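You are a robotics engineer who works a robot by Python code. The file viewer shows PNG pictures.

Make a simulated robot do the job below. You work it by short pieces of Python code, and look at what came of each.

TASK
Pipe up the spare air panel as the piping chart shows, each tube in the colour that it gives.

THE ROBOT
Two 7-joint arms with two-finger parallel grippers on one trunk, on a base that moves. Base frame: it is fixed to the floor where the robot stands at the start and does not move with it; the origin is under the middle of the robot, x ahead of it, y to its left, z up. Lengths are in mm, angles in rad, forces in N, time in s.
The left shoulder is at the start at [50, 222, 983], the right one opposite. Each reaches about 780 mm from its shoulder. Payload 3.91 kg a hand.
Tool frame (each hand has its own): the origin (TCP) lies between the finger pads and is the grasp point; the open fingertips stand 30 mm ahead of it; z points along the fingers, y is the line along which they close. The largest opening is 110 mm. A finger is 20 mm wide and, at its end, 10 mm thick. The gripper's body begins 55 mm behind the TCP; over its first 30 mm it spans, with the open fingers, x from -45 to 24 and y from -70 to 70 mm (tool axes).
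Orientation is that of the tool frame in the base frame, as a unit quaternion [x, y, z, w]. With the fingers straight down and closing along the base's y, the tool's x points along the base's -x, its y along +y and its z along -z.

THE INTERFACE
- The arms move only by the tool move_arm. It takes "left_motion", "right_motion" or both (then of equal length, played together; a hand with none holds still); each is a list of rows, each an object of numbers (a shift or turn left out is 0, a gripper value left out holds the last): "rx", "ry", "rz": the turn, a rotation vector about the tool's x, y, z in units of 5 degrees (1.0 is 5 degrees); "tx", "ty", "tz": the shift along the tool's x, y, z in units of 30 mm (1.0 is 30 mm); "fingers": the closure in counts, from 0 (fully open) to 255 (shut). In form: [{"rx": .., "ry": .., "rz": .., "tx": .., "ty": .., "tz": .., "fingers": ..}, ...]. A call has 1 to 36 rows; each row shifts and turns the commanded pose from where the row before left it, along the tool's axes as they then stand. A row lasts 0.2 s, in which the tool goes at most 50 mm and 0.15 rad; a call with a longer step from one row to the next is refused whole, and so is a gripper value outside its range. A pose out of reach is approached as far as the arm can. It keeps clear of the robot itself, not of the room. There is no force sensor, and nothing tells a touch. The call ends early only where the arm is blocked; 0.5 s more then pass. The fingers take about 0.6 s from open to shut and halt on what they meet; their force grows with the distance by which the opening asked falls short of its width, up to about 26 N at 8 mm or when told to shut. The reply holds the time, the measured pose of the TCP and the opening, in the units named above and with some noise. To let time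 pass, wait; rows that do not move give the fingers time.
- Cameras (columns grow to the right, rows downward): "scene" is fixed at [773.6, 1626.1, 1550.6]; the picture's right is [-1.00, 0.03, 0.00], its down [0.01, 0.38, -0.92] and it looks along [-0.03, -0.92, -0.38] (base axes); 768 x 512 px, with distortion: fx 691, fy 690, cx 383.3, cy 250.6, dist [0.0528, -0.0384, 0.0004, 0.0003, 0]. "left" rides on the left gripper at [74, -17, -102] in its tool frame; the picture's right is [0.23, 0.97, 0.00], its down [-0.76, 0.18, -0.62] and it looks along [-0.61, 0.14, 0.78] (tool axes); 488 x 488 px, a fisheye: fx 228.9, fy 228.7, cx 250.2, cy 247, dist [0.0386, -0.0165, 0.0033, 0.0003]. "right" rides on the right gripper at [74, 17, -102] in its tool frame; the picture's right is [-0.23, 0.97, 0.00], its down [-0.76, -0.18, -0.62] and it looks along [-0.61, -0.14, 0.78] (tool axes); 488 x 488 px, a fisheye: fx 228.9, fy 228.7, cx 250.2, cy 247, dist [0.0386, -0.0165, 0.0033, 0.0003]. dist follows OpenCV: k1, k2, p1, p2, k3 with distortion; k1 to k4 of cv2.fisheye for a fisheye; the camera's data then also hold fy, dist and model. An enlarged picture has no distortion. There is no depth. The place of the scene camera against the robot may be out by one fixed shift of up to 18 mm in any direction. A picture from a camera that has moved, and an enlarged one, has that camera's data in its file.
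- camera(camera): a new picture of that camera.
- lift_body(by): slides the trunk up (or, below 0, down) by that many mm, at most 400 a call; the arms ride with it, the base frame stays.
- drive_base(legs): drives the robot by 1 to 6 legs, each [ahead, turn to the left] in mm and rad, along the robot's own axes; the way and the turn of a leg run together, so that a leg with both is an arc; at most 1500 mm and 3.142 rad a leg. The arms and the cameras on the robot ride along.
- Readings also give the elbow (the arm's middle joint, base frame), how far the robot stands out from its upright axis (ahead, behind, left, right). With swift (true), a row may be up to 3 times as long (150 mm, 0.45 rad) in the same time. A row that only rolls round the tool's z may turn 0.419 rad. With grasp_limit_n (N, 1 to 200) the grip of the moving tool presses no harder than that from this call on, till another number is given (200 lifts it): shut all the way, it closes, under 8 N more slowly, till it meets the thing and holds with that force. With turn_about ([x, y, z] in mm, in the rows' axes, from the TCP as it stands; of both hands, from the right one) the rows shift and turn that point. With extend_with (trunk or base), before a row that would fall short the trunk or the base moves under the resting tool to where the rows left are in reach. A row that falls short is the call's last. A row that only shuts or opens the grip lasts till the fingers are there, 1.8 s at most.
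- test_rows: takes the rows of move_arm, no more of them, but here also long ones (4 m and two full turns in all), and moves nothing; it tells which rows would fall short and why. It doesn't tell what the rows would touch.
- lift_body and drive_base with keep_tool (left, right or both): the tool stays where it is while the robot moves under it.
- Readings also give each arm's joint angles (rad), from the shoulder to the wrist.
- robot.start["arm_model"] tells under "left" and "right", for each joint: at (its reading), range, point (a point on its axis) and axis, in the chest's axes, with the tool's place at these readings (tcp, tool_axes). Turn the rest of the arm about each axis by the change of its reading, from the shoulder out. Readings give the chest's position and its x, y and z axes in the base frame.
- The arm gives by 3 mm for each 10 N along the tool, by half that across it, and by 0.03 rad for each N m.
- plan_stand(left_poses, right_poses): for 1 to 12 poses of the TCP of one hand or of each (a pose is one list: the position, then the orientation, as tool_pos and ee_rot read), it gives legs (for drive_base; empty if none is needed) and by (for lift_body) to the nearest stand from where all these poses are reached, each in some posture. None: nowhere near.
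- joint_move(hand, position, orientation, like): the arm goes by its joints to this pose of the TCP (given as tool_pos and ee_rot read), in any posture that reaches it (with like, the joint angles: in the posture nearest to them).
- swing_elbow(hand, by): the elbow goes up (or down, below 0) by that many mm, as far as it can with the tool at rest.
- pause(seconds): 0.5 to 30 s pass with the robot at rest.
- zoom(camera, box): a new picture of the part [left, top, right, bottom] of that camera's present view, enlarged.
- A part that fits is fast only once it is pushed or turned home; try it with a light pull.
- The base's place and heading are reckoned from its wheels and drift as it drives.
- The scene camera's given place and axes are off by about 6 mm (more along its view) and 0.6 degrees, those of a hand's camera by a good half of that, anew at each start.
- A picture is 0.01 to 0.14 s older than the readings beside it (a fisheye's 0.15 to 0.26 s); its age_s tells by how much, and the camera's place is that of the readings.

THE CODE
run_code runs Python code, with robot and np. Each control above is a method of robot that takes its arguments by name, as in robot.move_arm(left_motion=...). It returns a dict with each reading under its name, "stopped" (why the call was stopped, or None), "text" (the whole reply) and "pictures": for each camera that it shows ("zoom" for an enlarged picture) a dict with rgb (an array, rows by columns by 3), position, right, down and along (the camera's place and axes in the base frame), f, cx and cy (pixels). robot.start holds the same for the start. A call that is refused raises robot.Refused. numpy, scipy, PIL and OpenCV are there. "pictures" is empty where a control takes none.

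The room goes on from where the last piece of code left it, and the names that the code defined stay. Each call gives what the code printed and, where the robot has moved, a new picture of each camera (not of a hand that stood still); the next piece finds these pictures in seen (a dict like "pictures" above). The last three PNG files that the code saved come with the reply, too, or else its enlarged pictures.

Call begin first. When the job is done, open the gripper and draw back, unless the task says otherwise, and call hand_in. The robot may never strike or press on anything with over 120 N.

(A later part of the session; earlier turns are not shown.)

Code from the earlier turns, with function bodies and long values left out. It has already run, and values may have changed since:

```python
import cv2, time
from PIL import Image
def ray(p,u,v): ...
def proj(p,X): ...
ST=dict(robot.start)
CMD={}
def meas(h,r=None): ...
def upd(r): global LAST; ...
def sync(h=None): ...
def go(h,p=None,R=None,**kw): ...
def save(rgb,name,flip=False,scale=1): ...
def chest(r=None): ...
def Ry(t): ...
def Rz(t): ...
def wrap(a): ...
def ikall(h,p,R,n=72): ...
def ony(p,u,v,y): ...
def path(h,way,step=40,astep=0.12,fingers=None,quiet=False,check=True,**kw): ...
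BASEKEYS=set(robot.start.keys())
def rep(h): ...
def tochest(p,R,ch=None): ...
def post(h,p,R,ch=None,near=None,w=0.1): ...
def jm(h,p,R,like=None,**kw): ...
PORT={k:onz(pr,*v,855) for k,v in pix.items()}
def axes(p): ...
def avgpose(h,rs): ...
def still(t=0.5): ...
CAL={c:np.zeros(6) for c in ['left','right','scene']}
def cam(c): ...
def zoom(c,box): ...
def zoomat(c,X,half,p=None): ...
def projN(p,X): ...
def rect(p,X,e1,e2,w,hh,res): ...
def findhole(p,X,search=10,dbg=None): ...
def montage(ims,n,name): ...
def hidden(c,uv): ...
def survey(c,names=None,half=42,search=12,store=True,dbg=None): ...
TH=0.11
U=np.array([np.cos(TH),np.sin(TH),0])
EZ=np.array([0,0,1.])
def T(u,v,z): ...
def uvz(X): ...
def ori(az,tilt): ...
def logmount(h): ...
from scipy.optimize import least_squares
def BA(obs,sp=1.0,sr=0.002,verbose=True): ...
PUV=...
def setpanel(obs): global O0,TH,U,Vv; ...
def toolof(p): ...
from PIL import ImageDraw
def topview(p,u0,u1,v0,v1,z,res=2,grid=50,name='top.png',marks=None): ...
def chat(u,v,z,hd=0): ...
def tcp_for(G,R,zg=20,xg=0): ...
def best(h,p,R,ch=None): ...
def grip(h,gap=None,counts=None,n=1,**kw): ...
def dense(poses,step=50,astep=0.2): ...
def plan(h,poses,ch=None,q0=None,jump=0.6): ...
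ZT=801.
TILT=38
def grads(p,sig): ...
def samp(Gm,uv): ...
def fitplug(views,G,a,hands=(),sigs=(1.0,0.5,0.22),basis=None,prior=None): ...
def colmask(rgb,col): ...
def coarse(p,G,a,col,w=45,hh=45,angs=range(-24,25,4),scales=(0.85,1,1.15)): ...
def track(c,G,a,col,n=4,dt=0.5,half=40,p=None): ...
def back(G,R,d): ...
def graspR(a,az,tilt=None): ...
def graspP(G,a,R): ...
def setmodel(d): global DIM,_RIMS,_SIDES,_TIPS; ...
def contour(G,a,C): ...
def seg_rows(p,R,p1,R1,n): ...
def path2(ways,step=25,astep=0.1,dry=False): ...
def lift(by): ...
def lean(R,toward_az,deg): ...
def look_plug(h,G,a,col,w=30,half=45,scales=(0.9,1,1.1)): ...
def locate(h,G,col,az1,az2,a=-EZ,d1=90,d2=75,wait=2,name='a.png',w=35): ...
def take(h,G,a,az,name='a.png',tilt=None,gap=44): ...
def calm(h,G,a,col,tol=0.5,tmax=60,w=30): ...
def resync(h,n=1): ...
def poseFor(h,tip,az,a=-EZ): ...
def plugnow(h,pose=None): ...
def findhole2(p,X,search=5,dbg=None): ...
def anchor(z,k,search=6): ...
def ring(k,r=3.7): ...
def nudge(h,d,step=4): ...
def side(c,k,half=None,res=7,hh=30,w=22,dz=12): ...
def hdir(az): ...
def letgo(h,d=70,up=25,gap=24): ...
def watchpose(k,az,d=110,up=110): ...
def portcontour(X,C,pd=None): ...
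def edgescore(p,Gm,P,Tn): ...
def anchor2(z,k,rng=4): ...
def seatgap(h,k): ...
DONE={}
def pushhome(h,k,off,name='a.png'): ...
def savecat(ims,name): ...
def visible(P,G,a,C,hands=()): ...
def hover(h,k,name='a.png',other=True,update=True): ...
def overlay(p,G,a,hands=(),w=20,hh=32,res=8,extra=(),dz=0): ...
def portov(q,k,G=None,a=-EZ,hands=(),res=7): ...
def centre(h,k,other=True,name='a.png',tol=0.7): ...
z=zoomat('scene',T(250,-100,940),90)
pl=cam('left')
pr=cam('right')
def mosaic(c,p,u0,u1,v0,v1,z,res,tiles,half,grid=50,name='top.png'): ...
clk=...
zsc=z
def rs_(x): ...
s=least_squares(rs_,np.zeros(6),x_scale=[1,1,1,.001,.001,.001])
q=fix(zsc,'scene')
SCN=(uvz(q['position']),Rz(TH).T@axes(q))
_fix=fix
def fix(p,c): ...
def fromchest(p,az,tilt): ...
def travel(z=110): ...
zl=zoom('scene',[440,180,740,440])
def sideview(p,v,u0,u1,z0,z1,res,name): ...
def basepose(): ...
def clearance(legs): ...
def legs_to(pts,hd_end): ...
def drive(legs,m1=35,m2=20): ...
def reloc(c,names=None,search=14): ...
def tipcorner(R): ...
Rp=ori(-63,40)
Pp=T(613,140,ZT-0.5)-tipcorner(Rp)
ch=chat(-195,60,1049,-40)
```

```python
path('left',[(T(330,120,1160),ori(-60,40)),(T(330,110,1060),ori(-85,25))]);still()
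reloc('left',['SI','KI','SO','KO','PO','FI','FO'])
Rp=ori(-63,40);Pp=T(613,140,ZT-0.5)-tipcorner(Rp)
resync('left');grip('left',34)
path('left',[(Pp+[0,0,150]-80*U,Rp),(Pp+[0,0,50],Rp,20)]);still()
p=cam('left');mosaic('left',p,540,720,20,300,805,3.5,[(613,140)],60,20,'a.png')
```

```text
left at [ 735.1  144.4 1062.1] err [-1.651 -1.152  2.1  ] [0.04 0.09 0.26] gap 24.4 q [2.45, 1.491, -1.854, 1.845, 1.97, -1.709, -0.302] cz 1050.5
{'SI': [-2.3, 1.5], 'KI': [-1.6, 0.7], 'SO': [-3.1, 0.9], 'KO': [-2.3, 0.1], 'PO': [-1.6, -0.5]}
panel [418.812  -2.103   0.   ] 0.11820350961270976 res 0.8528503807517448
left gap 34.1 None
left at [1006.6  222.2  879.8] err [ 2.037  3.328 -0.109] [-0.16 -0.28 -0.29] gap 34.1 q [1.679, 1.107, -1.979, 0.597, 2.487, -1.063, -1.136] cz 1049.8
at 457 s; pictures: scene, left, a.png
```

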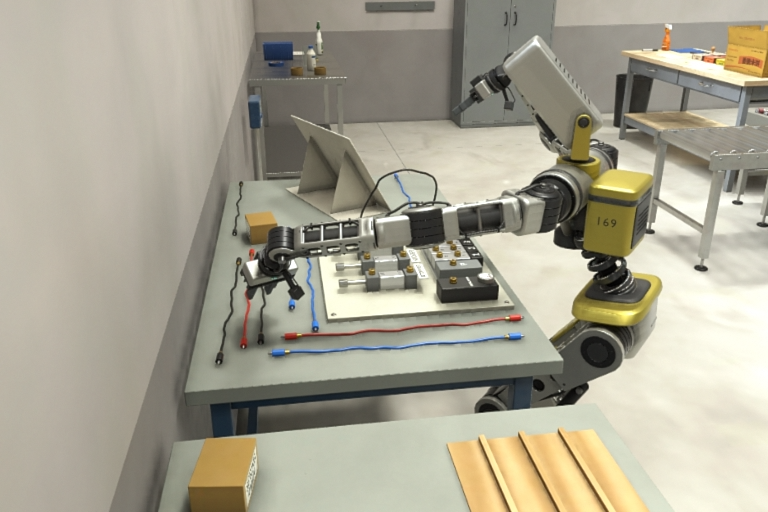

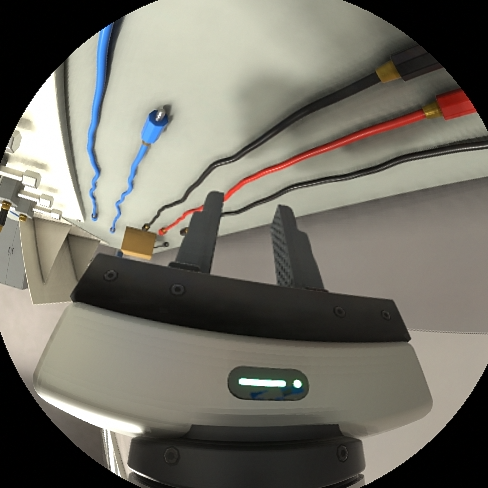

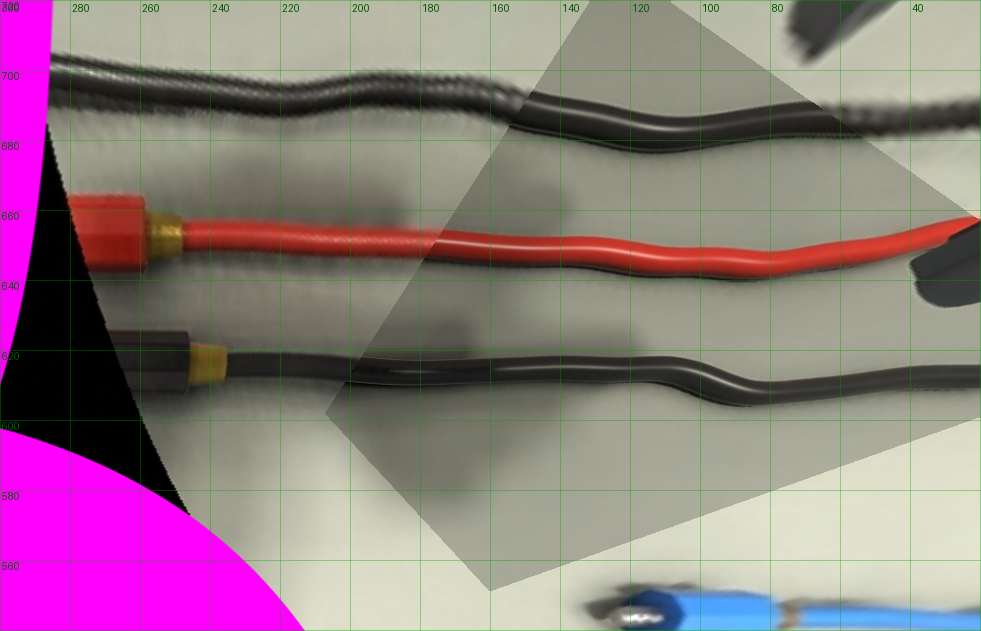

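```python
def actual(h):
    P,R=toolof(cam(h));return 0.7*P+0.3*meas(h)[0],R
def pickhose(h,u,v,R,gap=28,press=0.5,force=14,zt=None):
    Pp=T(u,v,(zt or ZT)-press)-tipcorner(R)
    if abs(ST[h+'_finger_gap']-gap)>3: grip(h,gap)
    go(h,Pp+[0,0,14],R,step=12,quiet=True);still();P,_=actual(h);e=P-(Pp+[0,0,14]);print('place error',e.round(1))
    go(h,Pp-e,step=5,quiet=True,check=False);still();P,_=actual(h);print('down, error',(P-Pp).round(1))
    im0=cam(h)['rgb'];grip(h,counts=255,grasp_limit_n=force);nudge(h,[0,0,35],10);still();print('gap',ST[h+'_finger_gap']);return im0
im0=pickhose('left',614,140,Rp);save(im0,'a.png')
```

```text
left gap 28.5 None
place error [ 0.6  1.  -1.7]
down, error [-0.6 -0.2 -0.6]
left gap 5.3 None
gap 5.3
at 465 s; pictures: scene, left, a.png
```

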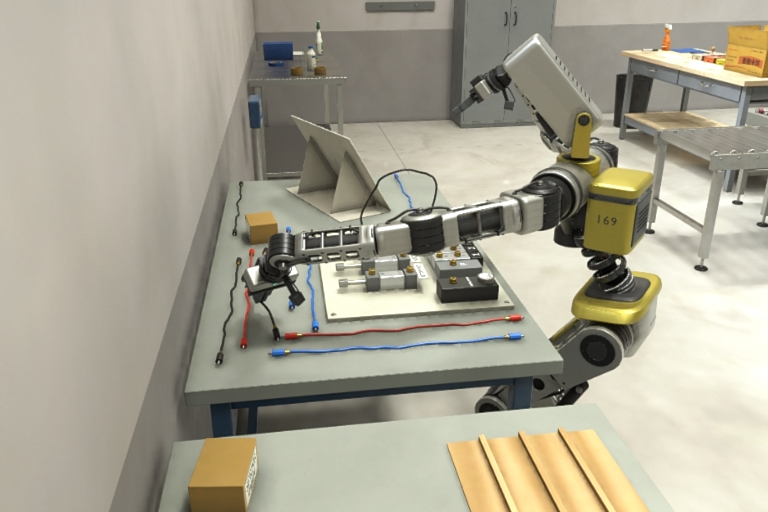

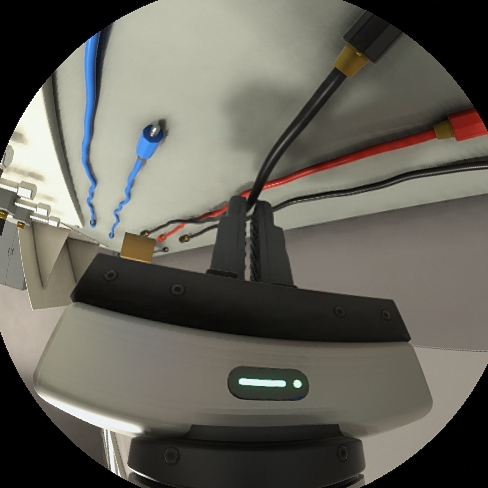

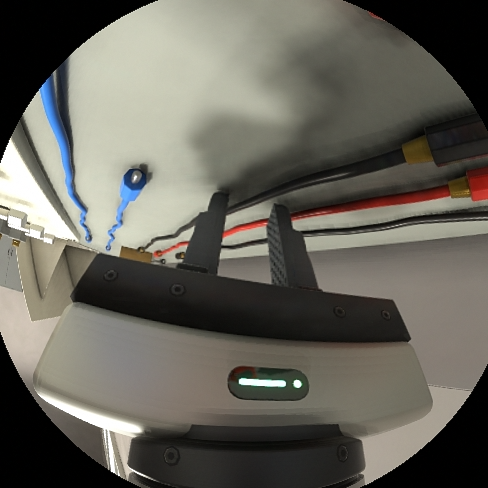

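```python
seq=[(T(600,130,1000),ori(-60,50)),(T(600,100,1240),ori(-50,68)),(T(470,220,1380),ori(-50,55))]
print(plan('left',[CMD['left']]+seq,q0=ST['left_joint angles'])[0])
path('left',seq[:2],step=20);still(1);save(zoom('scene',[150,30,500,400])['rgb'],'a.png')
path('left',seq[2:],step=20);still(1)
```

```text
-1
left at [1004.3  168.7 1241.8] err [1.468 0.744 1.8  ] [-0.02 -0.06 -0.23] gap 5.3 q [2.243, 1.009, -1.639, 0.665, 1.967, -1.112, -0.531] cz 1048.8
Traceback (most recent call last):
  File "code59", line 5, in <module>
    path('left',seq[2:],step=20);still(1)
    ~~~~^^^^^^^^^^^^^^^^^^^^^^^^
  File "code12", line 7, in path
    if 'every row is in reach' not in t: raise RuntimeError('not reachable: '+t)
                                         ^^^^^^^^^^^^^^^^^^^^^^^^^^^^^^^^^^^^^^^
RuntimeError: not reachable: left hand would fall short: row 11, 12 (row 11: joint 4 at its end (1 is at the shoulder); short by 19.0 mm and 0.017 rad; the last pose is in reach with the trunk moved by 100.0 mm; with extend_with the robot looks for a place from which the rows are in reach)
at 472 s; pictures: scene, left, a.png
```

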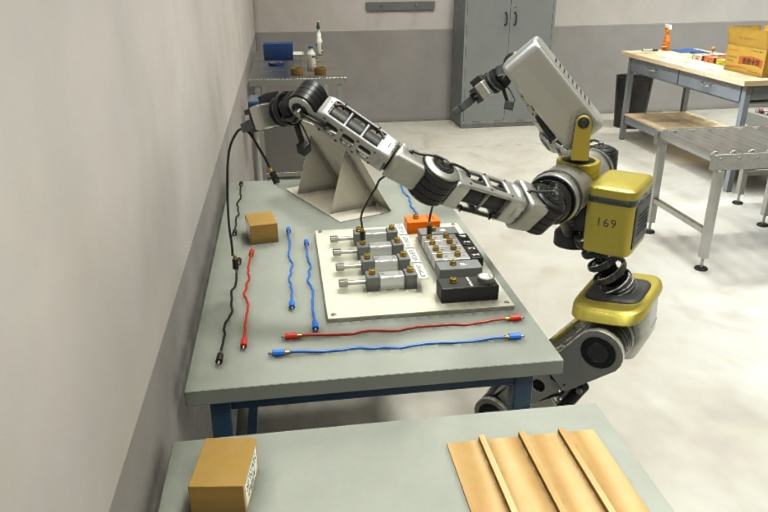

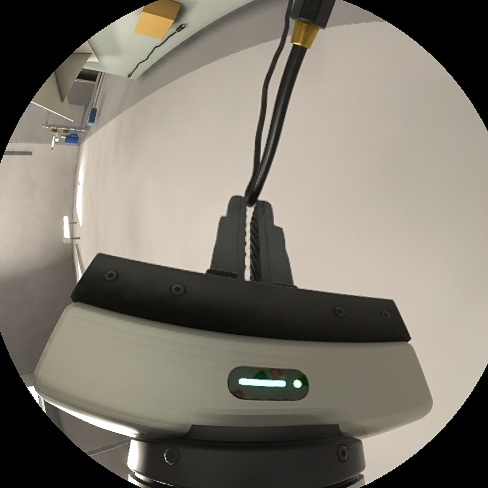

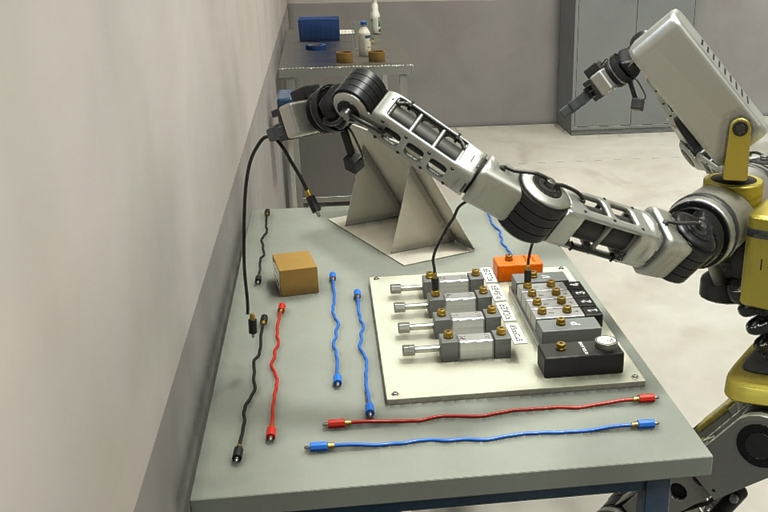

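```python
seq=[(T(400,230,1360),ori(-55,60))]
print(plan('left',[CMD['left']]+seq,q0=ST['left_joint angles'])[0])
path('left',seq,step=15)
WORK=(-238,-59)
drive(legs_to([(-400,150,-1)],-52)[:2]+[[0,0]][:0])
```

```text
0.14
left at [ 790.2  276.1 1358.5] err [ 1.303  2.637 -1.5  ] [-0.31 -0.19 -0.31] gap 5.3 q [2.805, 1.124, -1.525, 0.918, 1.717, -1.838, -0.284] cz 1048.9
clearance (41, 67, (-400, 150, np.float64(-22.9)))
base [-390.8  151.5  -23.2]
at 486 s; pictures: scene, right, left
```

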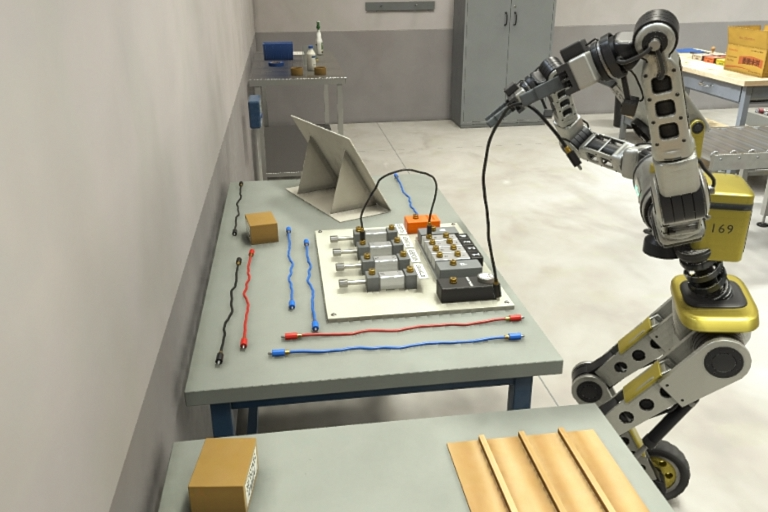

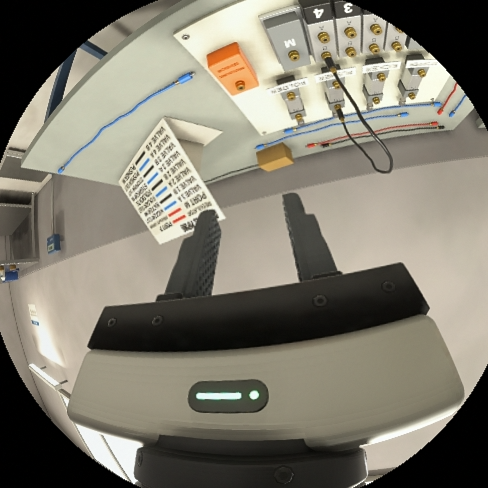

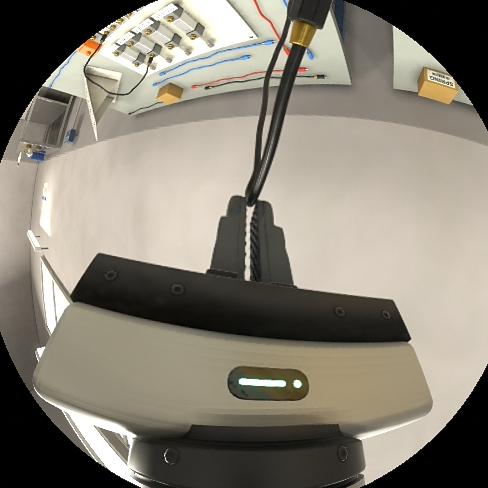

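```python
lift(1232-chest()[0][2])
drive(legs_to([(WORK[0],WORK[1],1)],0))
print(uvz(CMD['left'][0]),uvz(CMD['right'][0]))
seq=[(T(175,40,1530),ori(-55,62))]
print(plan('left',[CMD['left']]+seq,q0=ST['left_joint angles'])[0])
path('left',seq,step=15)
path('right',[(T(200,-290,1130),ori(45,20))]);still(2)
reloc('right',['M','A4','A3','B3','B2','PO','FO','FI','KO'],search=20)
still(10)
```

```text
clearance (57, 75, (-238, -59, np.float64(-0.0)))
base [-250.1  -60.1   -0.2]
[  96.273  460.563 1541.9  ] [ 235.037 -316.221 1341.9  ]
0.15
left at [ 587.6   57.2 1529.9] err [-0.274 -1.055 -0.1  ] [-0.04  0.07  0.01] gap 5.3 q [2.428, 0.709, -1.412, 1.396, 2.196, -1.237, 0.049] cz 1230.8
right at [ 652.7 -265.6 1129.9] err [ 1.085  0.894 -0.1  ] [0.06 0.18 0.04] gap 44.4 q [1.147, 0.96, -0.78, 1.95, 1.466, -1.712, 0.08] cz 1235.4
{'M': [-2.1, -0.9], 'A4': [-1.3, -0.9], 'A3': [-0.7, -0.8], 'PO': [-1.5, -2.7], 'FO': [-2.8, -2.4], 'FI': [-3.1, -3.7], 'KO': [-0.2, -3.0]}
panel [419.285  -1.347   0.   ] 0.10483253857129125 res 0.3996364744095978
at 537 s; pictures: scene, right, left, 854_zoom.png, 855_zoom.png, 856_zoom.png
```

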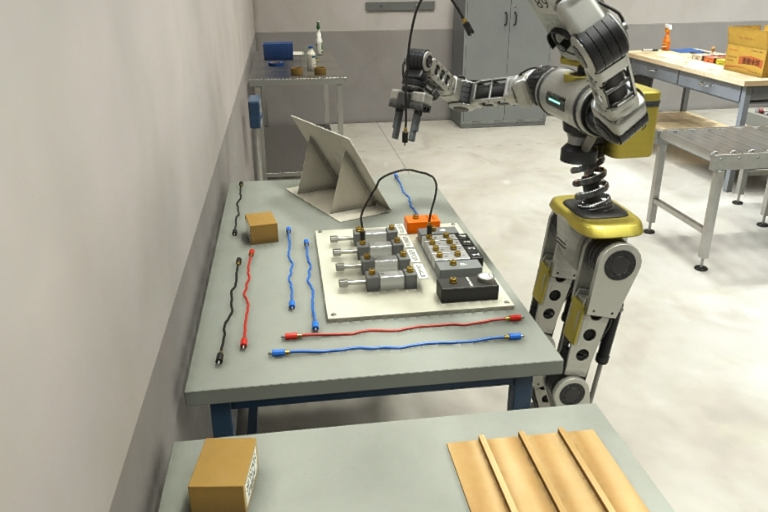

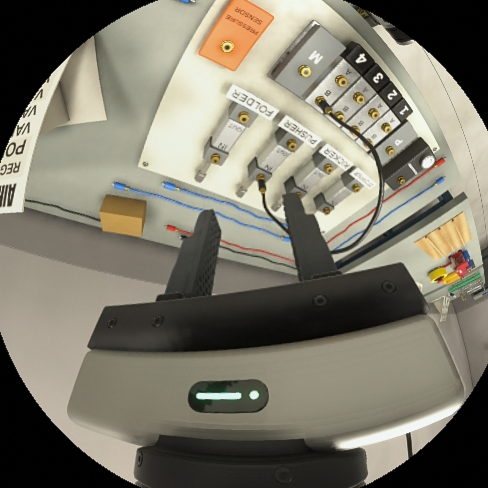

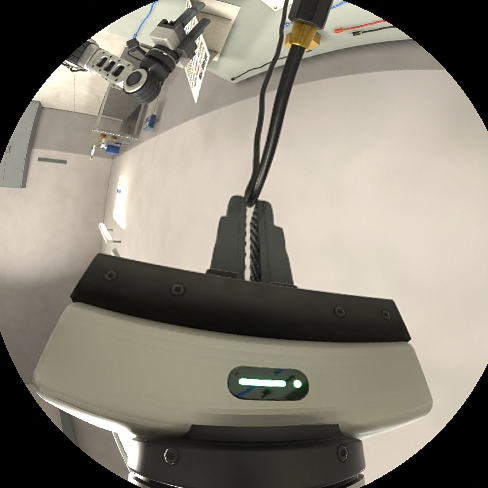

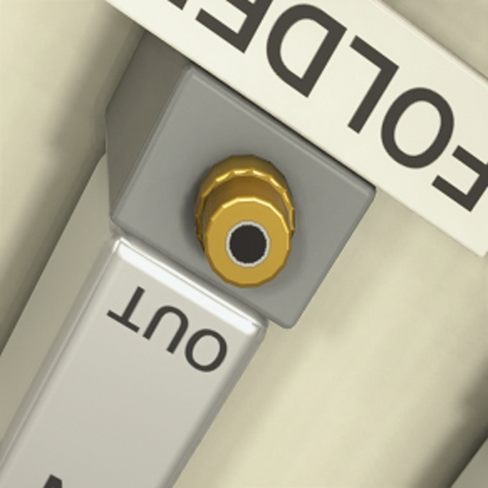

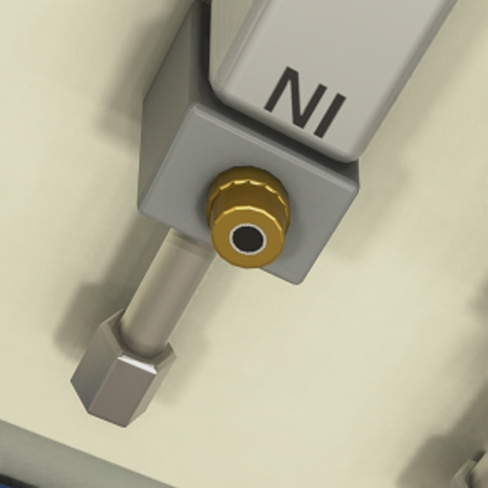

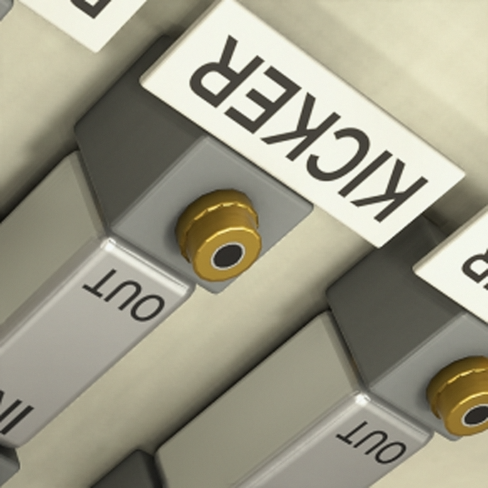

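```python
def guess(px,h):
    o,d=ray(cam('scene'),*px);P,R=CMD[h];n=R[:,1];return o+d*((P-o)@n)/(d@n)
def catch(h,G0,col,az1,az2,az,w=45,wait=8):
    if abs(ST[h+'_finger_gap']-44)>3: grip(h,44)
    R=ori(az1,TILT);go(h,back(G0,R,110),R,step=25,quiet=True);still(wait)
    G1,a1=calm(h,G0,-EZ,col,tol=0.8,w=w);print('first sight',uvz(G1).round(0))
    G2,a2=locate(h,G1,col,az1,az2,a=a1,wait=2,w=20)
    take(h,G2,a2,az)
G0=guess((405,137),'left');print(uvz(G0))
catch('right',G0,'black',50,90,70)
```

```text
[ 244.848  -56.861 1163.027]
calm after 0 swing 0.3
first sight [ 244.  -59. 1163.]
located [ 245.1  -58.1 1162.1] axis [ 0.04 -0.01 -1.  ] scores 1.98 1.92 7.8 miss [0.73, 0.73] moved from single view 1.6
correction [-0.9  0.8 -0.9] plug moved 1.3, depth 2.2
right gap 19.3 None
right gap 13.4 None
in tool [ 1.4 -0.2 25.8] [0.67 0.   0.74]
at 560 s; pictures: scene, right, a.png
```

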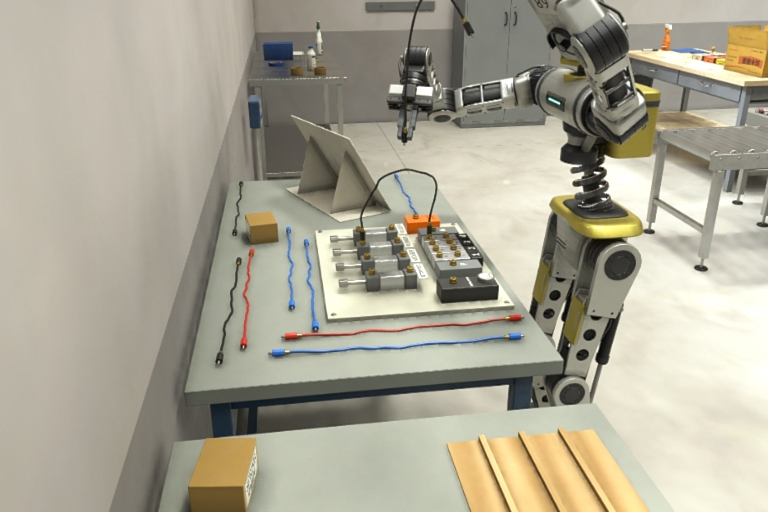

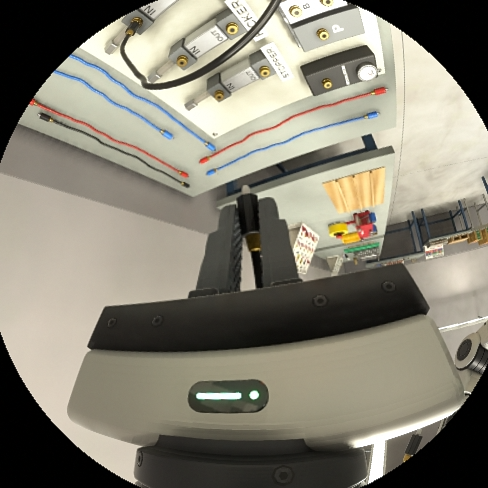

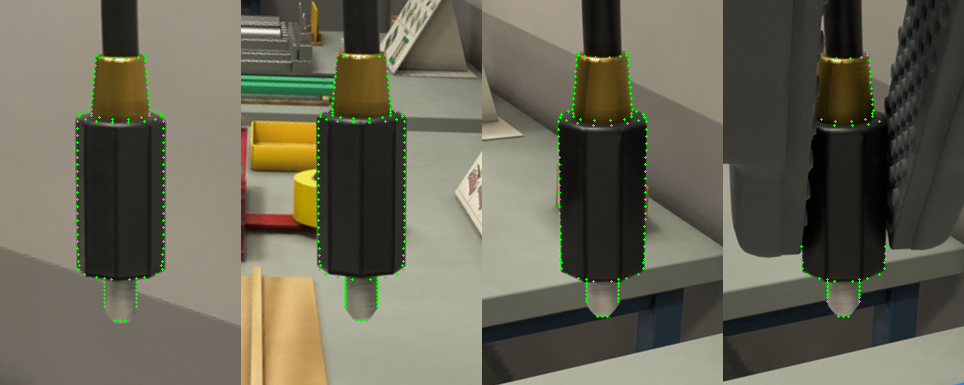

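```python
Rh=lean(ori(70,TILT),155,22);Ph=T(250,-115,1512)
wl=(T(165,5,1250),ori(-80,80))
mid={'left':(T(160,120,1400),ori(-68,70)),'right':(T(255,-120,1350),lean(ori(70,TILT),155,10))}
print(plan('right',[CMD['right'],mid['right'],(Ph,Rh)],q0=ST['right_joint angles'])[0],plan('left',[CMD['left'],mid['left'],wl],q0=ST['left_joint angles'])[0])
path2([mid,{'left':wl,'right':(Ph,Rh)}],step=18);still(1)
save(zoom('scene',[300,0,600,200])['rgb'],'a.png')
grip('left',44,grasp_limit_n=200)
path('left',[(T(160,85,1240),ori(-80,65)),(T(150,75,1140),ori(-85,TILT))],step=20);still(10)
```

```text
0.45 0.45
left at [ 582.6   20.4 1252.5] err [-0.256 -0.491  2.5  ] [-0.34  0.11 -0.01] gap 5.3 q [1.501, 1.068, -1.304, 2.063, 2.496, -0.55, -0.845] cz 1232.4
right at [ 678.1  -86.8 1511.2] err [-1.846  2.755 -0.8  ] [-0.26 -0.39  0.08] gap 13.4 q [2.169, 0.138, -0.792, 0.817, 1.403, -1.861, -0.517] cz 1232.4
left gap 44.3 None
left at [ 560.8   86.4 1140. ] err [ 0.186 -2.538  0.   ] [-0.29 -0.23 -0.12] gap 44.3 q [1.681, 1.07, -1.51, 2.032, 2.042, -1.114, -0.59] cz 1232.8
at 584 s; pictures: scene, right, left, a.png
```

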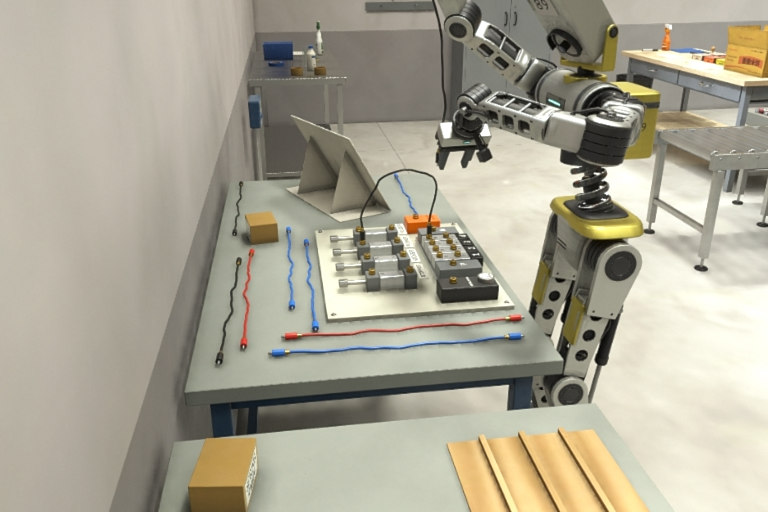

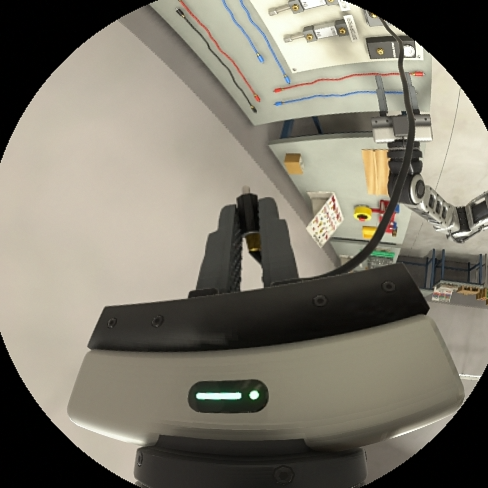

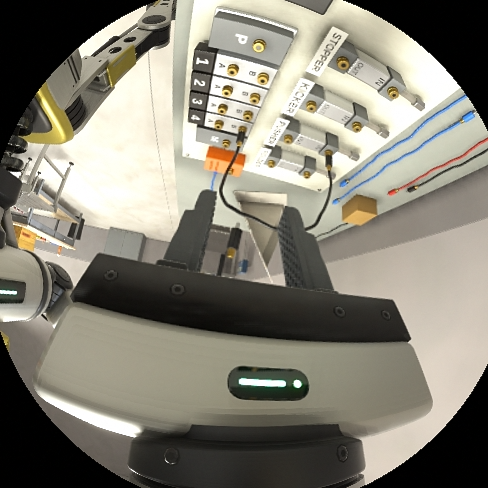

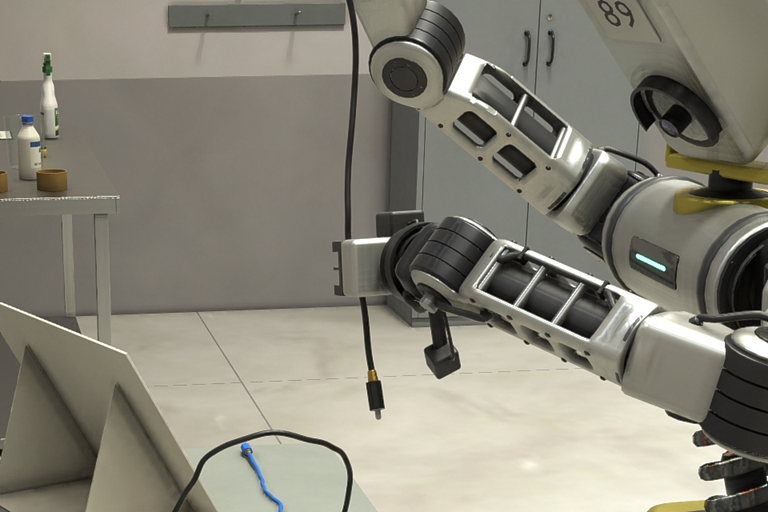

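```python
def guess2(c,px,near):
    o,d=ray(cam(c),*px);return o+d*((near-o)@d)
G0=guess2('left',(234,238),T(157,-62,1110));print(uvz(G0))
catch('left',G0,'black',-95,-55,-60)
resync('left');resync('right')
def descend(hc,kc,azc,hv,wait_tip,azv,mid_up=330):
    """hc brings its plug over cylinder port kc while hv goes to its waiting place"""
    w1=poseFor(hc,PORT[kc]+[0,0,mid_up],azc);w2=poseFor(hc,PORT[kc]+[0,0,60],azc);w3=poseFor(hc,PORT[kc]+[0,0,11],azc);wv=poseFor(hv,wait_tip,azv)
    g,a=plugnow(hv);wv1=poseFor(hv,np.r_[np.array(wait_tip)[:2],max(g[2]-22,wait_tip[2])],azv)
    print('margins',plan(hc,[CMD[hc],w1,w3],q0=ST[hc+'_joint angles'])[0],plan(hv,[CMD[hv],wv1,wv],q0=ST[hv+'_joint angles'])[0])
    path2([{hc:w1,hv:wv1},{hc:w2,hv:wv}],step=18);path(hc,[w3],step=10,quiet=True);still(1)
descend('right','FI',75,'left',T(165,-65,975),-12)
off,a1=hover('right','FI','b.png',update=False)
```

```text
[ 161.302  -60.299 1106.328]
calm after 0 swing 0.5
first sight [ 156.  -67. 1104.]
located [ 156.5  -62.  1105.9] axis [ 0.05  0.04 -1.  ] scores 1.67 1.83 7.7 miss [0.25, 0.25] moved from single view 1.2
correction [-0.3  1.5 -0.3] plug moved 0.6, depth 2.9
left gap 20.4 None
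left gap 14.0 None
in tool [ 3.5 -0.1 21.4] [0.59 0.01 0.81]
margins 0.3 0.29
right at [ 784.4 -222.8  965.3] err [-1.607 -1.129 -0.548] [-0.27 -0.19 -0.34] gap 13.4 q [0.953, 0.574, -0.752, 1.089, 1.48, -1.342, -1.066] cz 1232.9
left at [ 578.2  -48.2 1018.5] err [ 0.877 -0.826  0.952] [ 0.27 -0.23 -0.09] gap 14.0 q [1.663, 0.298, -1.892, 2.149, 0.803, -1.377, 1.796] cz 1232.9
FI tip [-0.82 -3.   11.21] lean [ 0.4 -0.4] in tool [ 2.8  0.2 22.8] 38.0 shifts [1.7, 1.1] port [6.2, 8.1] fit 7.7
at 650 s; pictures: scene, right, left, a.png, b.png
```

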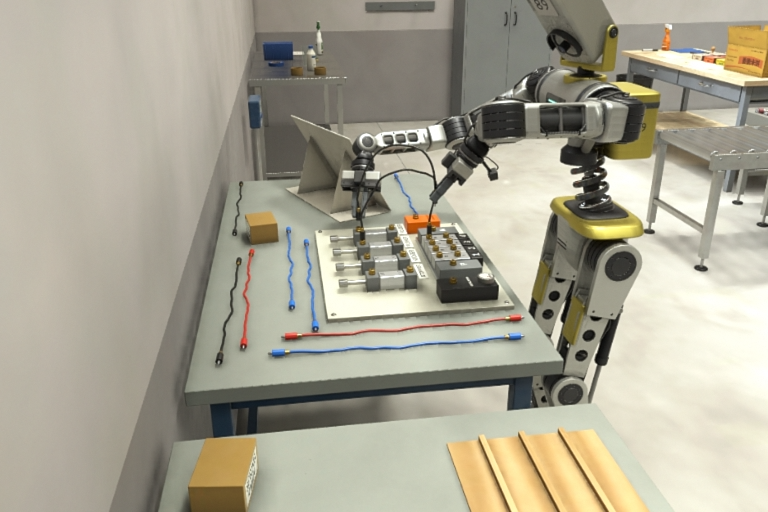

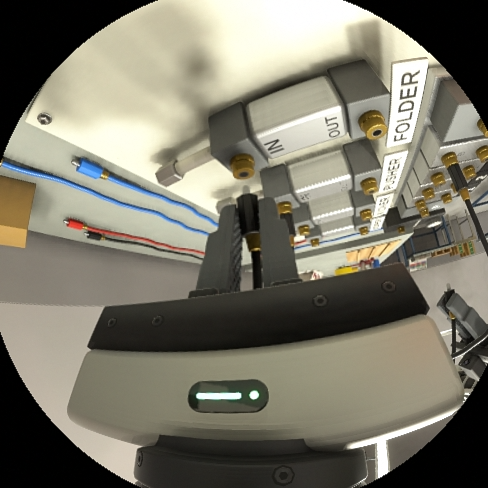

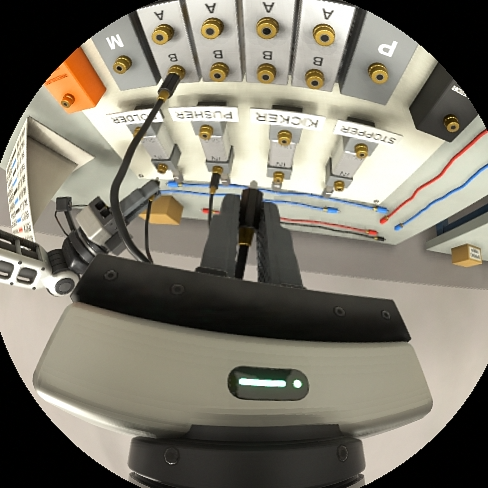

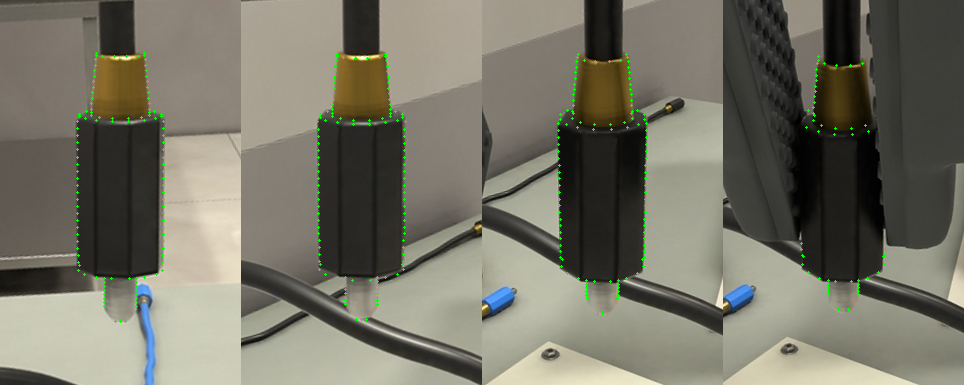

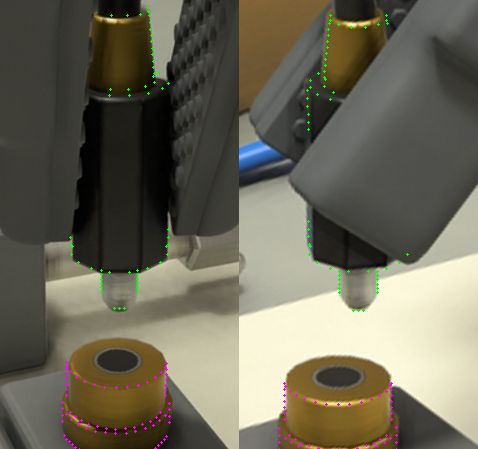

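```python
off=centre('right','FI');pushhome('right','FI',off,'a.png')
letgo('right');grip('right',44)
wr=watchpose('B2',68,200,85)
path('right',[(CMD['right'][0]+[0,0,40],None),wr],step=25)
def overport(h,k,az,pre=()):
    resync(h);path(h,list(pre)+[poseFor(h,PORT[k]+[0,0,65],az)+(20,),poseFor(h,PORT[k]+[0,0,11],az)+(10,)],quiet=True);still(1)
    return hover(h,k,'b.png',update=False)
off,a1=overport('left','B2',-15)
```

```text
FI tip [-0.83 -3.   11.2 ] lean [ 0.4 -0.4] in tool [ 2.8  0.2 22.8] 38.0 shifts [1.7, 1.1] port [6.3, 8.1] fit 7.7
FI tip [-0.3   0.54  5.84] lean [ 0.2 -0.5] in tool [ 2.9  0.2 22.9] 38.1 shifts [1.6, 1.1] port [6.2, 7.8] fit 8.0
FI tip [-0.22  0.48  3.89] lean [ 0.3 -0.5] in tool [ 2.7  0.1 23.2] 38.1 shifts [1.8, 1.1] port [6.3, 7.9] fit 7.8
FI entered: gap 5.7 lat 0.0 slip 0.2 | over 6.5: gap -1.1 slip 0.3 | pulled: gap -0.7 slip 0.3
right gap 24.2 None
right gap 44.5 None
right at [ 525.  -261.4  963.2] err [-0.075 -2.284 -1.648] [-0.05  0.14 -0.13] gap 44.5 q [0.185, 1.426, -0.613, 2.316, 1.466, -0.752, -0.482] cz 1230.2
B2 tip [-0.77  0.67 12.27] lean [ 0.1 -0. ] in tool [ 2.8  0.3 24.2] 38.1 shifts [1.7, 0.8] port [7.7, 6.8] fit 9.1
at 668 s; pictures: scene, right, left, a.png, b.png
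```

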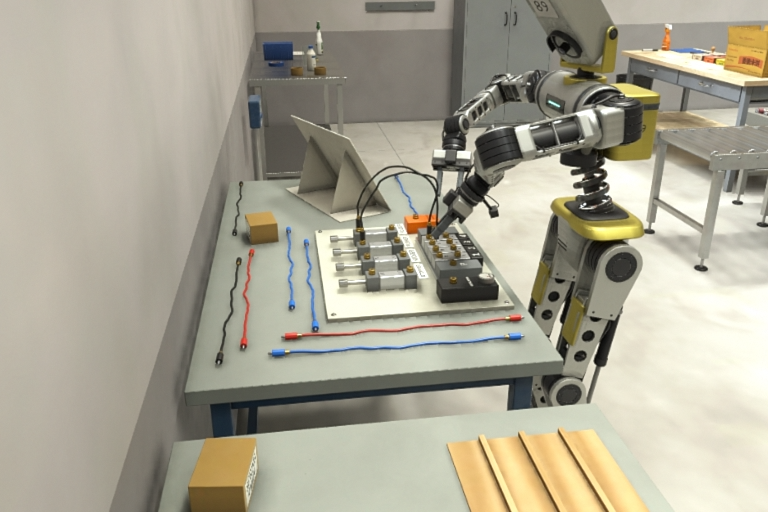

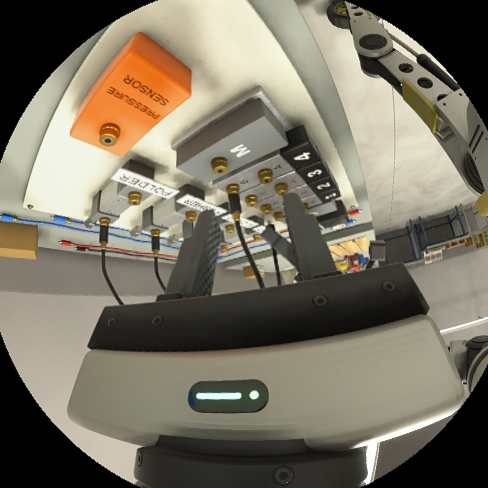

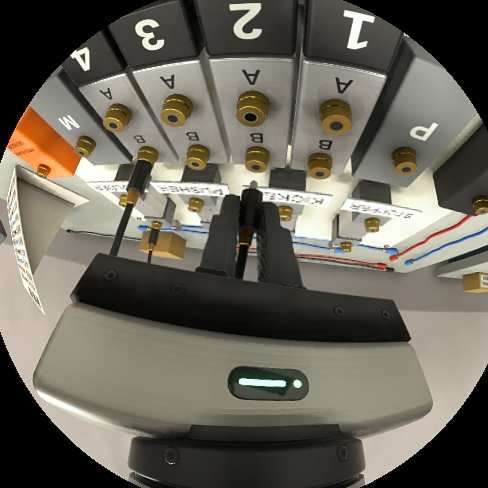

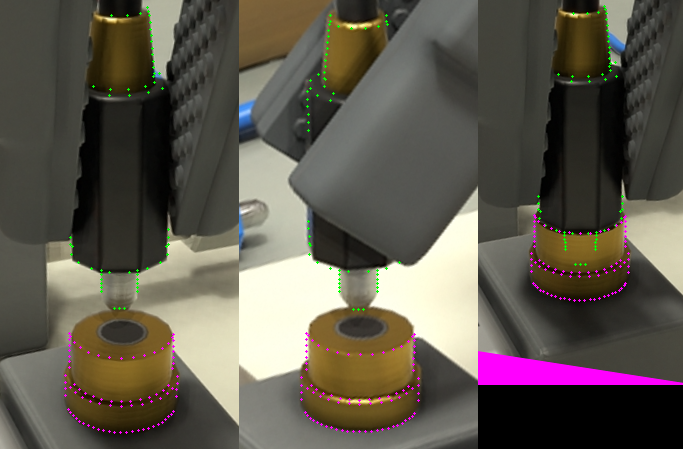

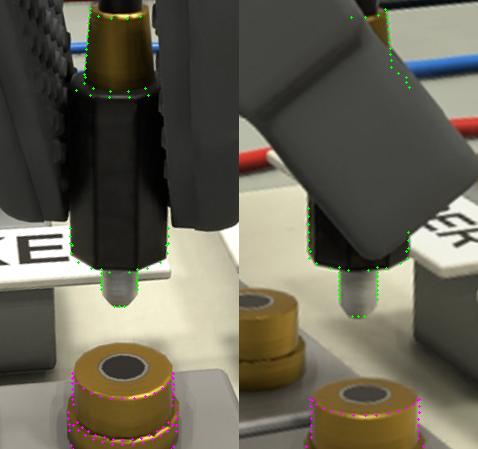

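```python
off=centre('left','B2');pushhome('left','B2',off,'a.png')
letgo('left',d=55,up=30)
path2([{'left':(T(110,110,1100),ori(-60,TILT)),'right':(T(110,-340,1080),ori(55,TILT))}]);still(1)
save(zoomat('scene',T(250,-100,940),90)['rgb'],'b.png')
def travel(z=170):
    for h,s in (('left',1),('right',-1)):
        p,R=fromchest([470,260*s,z],-25*s,55)
        try: go(h,p,R,quiet=True)
        except RuntimeError as e: print('travel by joints');jm(h,p,R,w=0.03)
travel();lift(1045-chest()[0][2])
Rp=ori(-47,40);Pp=T(693.5,207,ZT-0.5)-tipcorner(Rp)
for st in [(-172,100,-50),(-165,100,-55),(-180,100,-55)]:
    print(st,best('left',Pp,Rp,chat(st[0],st[1],1045,st[2])))
```

```text
B2 tip [-0.77  0.68 12.27] lean [ 0.1 -0. ] in tool [ 2.8  0.3 24.2] 38.0 shifts [1.7, 0.8] port [7.6, 6.9] fit 9.2
B2 tip [ 0.01 -0.98  5.24] lean [-0.2 -0. ] in tool [ 2.8  0.2 23.6] 38.3 shifts [0.7, 0.8] port [7.7, 6.9] fit 8.6
B2 tip [0.41 0.12 3.05] lean [-0.  0.] in tool [ 2.8  0.2 23.5] 38.2 shifts [1.7, 1.0] port [7.6, 6.7] fit 8.3
B2 entered: gap 6.8 lat 0.1 slip -0.1 | over 6.5: gap -0.1 slip -0.2 | pulled: gap -0.0 slip -0.1
left gap 24.8 None
left at [ 519.1  120.4 1104. ] err [1.929 0.84  4.   ] [-0.09 -0.12 -0.37] gap 24.8 q [2.122, 1.318, -2.086, 2.372, 1.717, -0.829, -0.065] cz 1232.6
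right at [ 564.4 -327.6 1078.7] err [ 0.141  0.37  -1.3  ] [-0.02  0.19  0.04] gap 44.5 q [0.379, 1.845, -0.536, 2.29, 2.019, -0.702, -0.562] cz 1232.6
(-172, 100, -50) (np.float64(0.28), array([ 1.25,  1.18, -1.29,  0.31,  2.14, -1.03, -1.04]))
(-165, 100, -55) (np.float64(0.54), array([ 0.79,  1.4 , -0.83,  0.57,  2.09, -0.97, -0.94]))
(-180, 100, -55) None
at 691 s; pictures: scene, right, left, a.png, b.png
```

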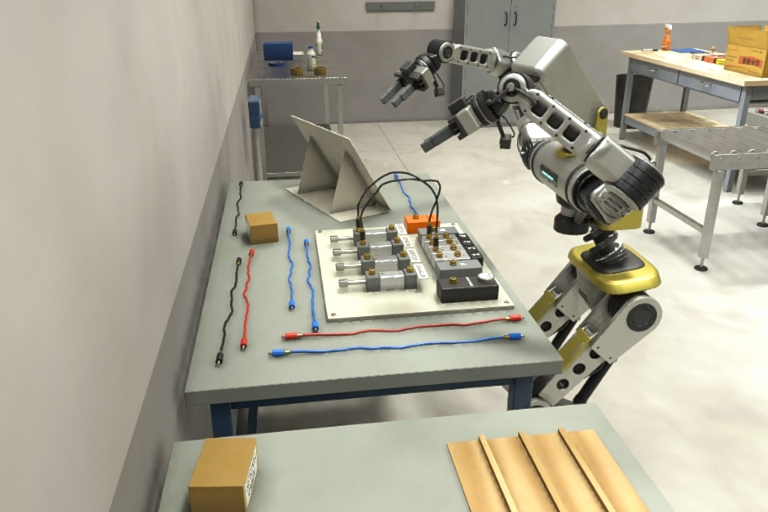

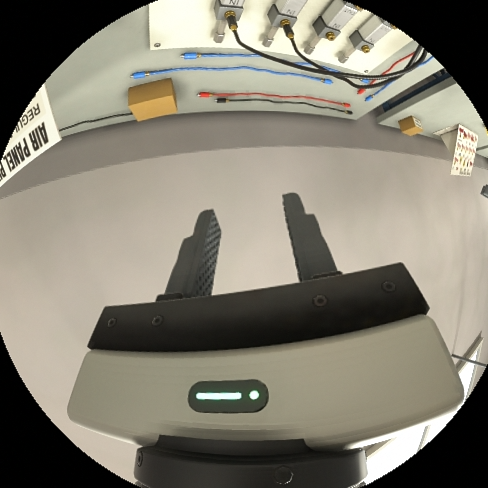

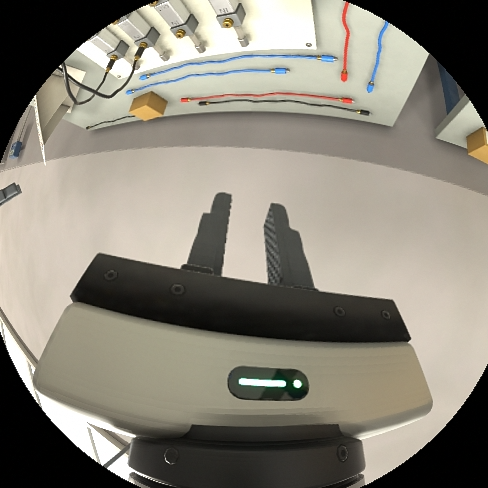

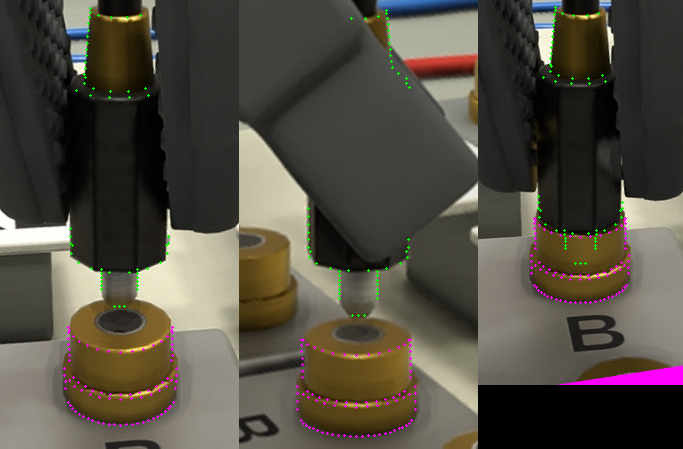

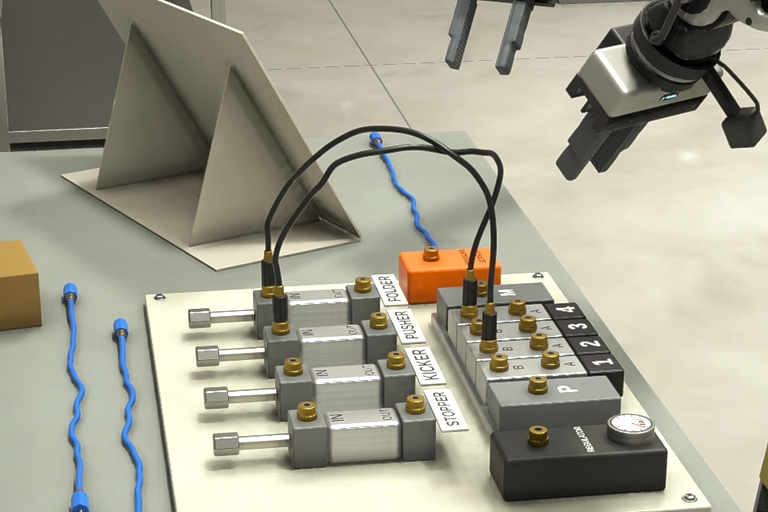

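```python
drive(legs_to([(-330,230,-1),(-205,125,1)],-52),m1=25)
p=cam('scene');save(zoom('scene',[470,220,720,430])['rgb'],'a.png')
path('left',[(T(330,160,1200),ori(-60,40)),(T(340,130,1070),ori(-85,25))]);still()
reloc('left',['SI','KI','SO','KO','B1','P','PO'],search=20);print(basepose())
```

```text
clearance (27, 44, (-205, 125, np.float64(-52.0)))
base [-209.4  129.2  -51.4]
left at [ 741.5  162.2 1067.9] err [-2.315 -1.317 -2.1  ] [0.21 0.14 0.02] gap 24.8 q [2.391, 1.602, -1.676, 1.838, 1.89, -1.845, -0.218] cz 1047.5
{'SI': [-4.5, 1.7], 'KI': [-3.7, 1.0], 'SO': [-5.2, 0.8], 'KO': [-4.2, 0.2], 'B1': [-5.0, -0.4], 'PO': [-3.4, -0.3]}
panel [414.974  -3.583   0.   ] 0.11336325079101844 res 0.697329502288276
(np.float64(-203.77220300215527), np.float64(132.68572901691616), np.float64(-51.873493196569655))
at 704 s; pictures: scene, right, left, a.png
```

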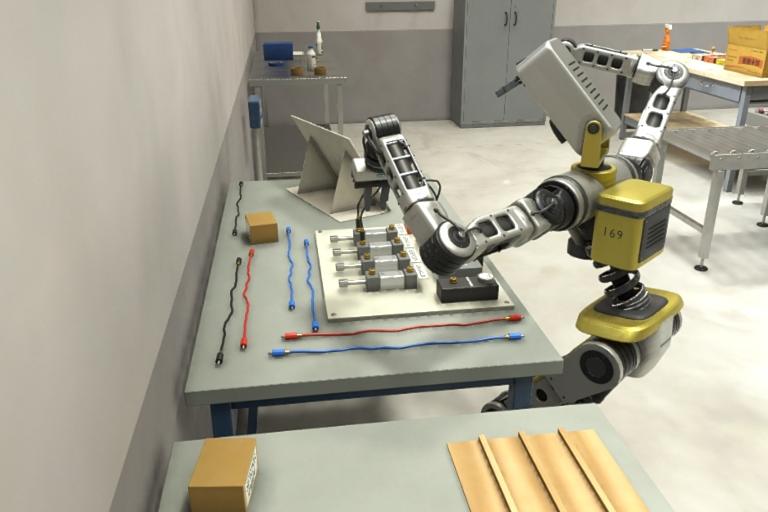

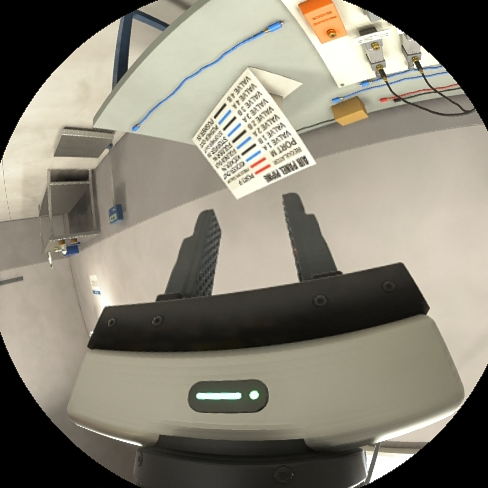

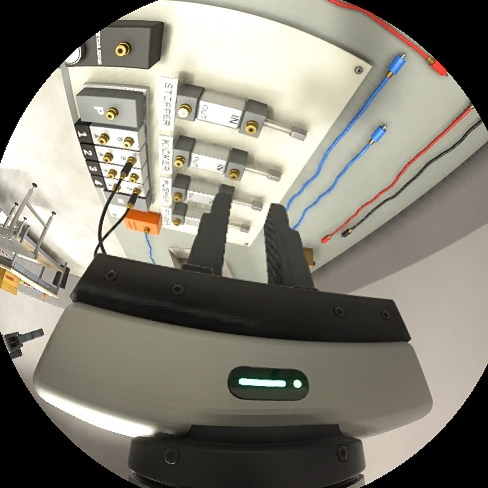

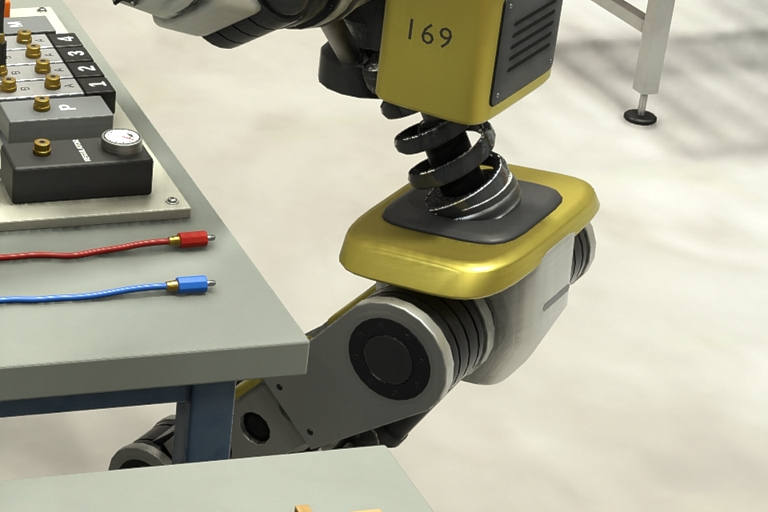

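```python
path('left',[(T(380,220,1120),ori(-70,35))],quiet=True)
drive(legs_to([(-169,108,1)],-54),m1=-20,m2=15)
save(zoom('scene',[470,220,720,430])['rgb'],'b.png')
path('left',[(T(380,130,1070),ori(-95,25))],quiet=True);still()
reloc('left',['SI','KI','SO','KO','PO'],search=12);print(basepose());resync('left')
for az in (-50,-47,-44,-41):
    Rp=ori(az,40);Pp=T(693.5,207,ZT-0.5)-tipcorner(Rp);print(az,best('left',Pp,Rp))
```

```text
clearance (0, 26, (-169, 108, np.float64(-54.0)))
STOPPED stopped in leg 2: the robot was blocked (the scanner: something stands in the base's way); the commanded pose is now the measured one {'stopped in leg 2': "the robot was blocked (the scanner: something stands in the base's way); the commanded pose is now the measured one"}
base [-177.8  113.3  -35.5]
{'SI': [-1.1, 0.4], 'KI': [-1.4, -0.1], 'SO': [-1.4, 0.8], 'KO': [-1.7, 0.4]}
panel [413.396  -2.319   0.   ] 0.1097260083661802 res 0.29725813659094785
(np.float64(-176.77688579511994), np.float64(111.2464987103376), np.float64(-35.27850161581894))
-50 None
-47 None
-44 None
-41 None
at 713 s; pictures: scene, right, left, b.png
```

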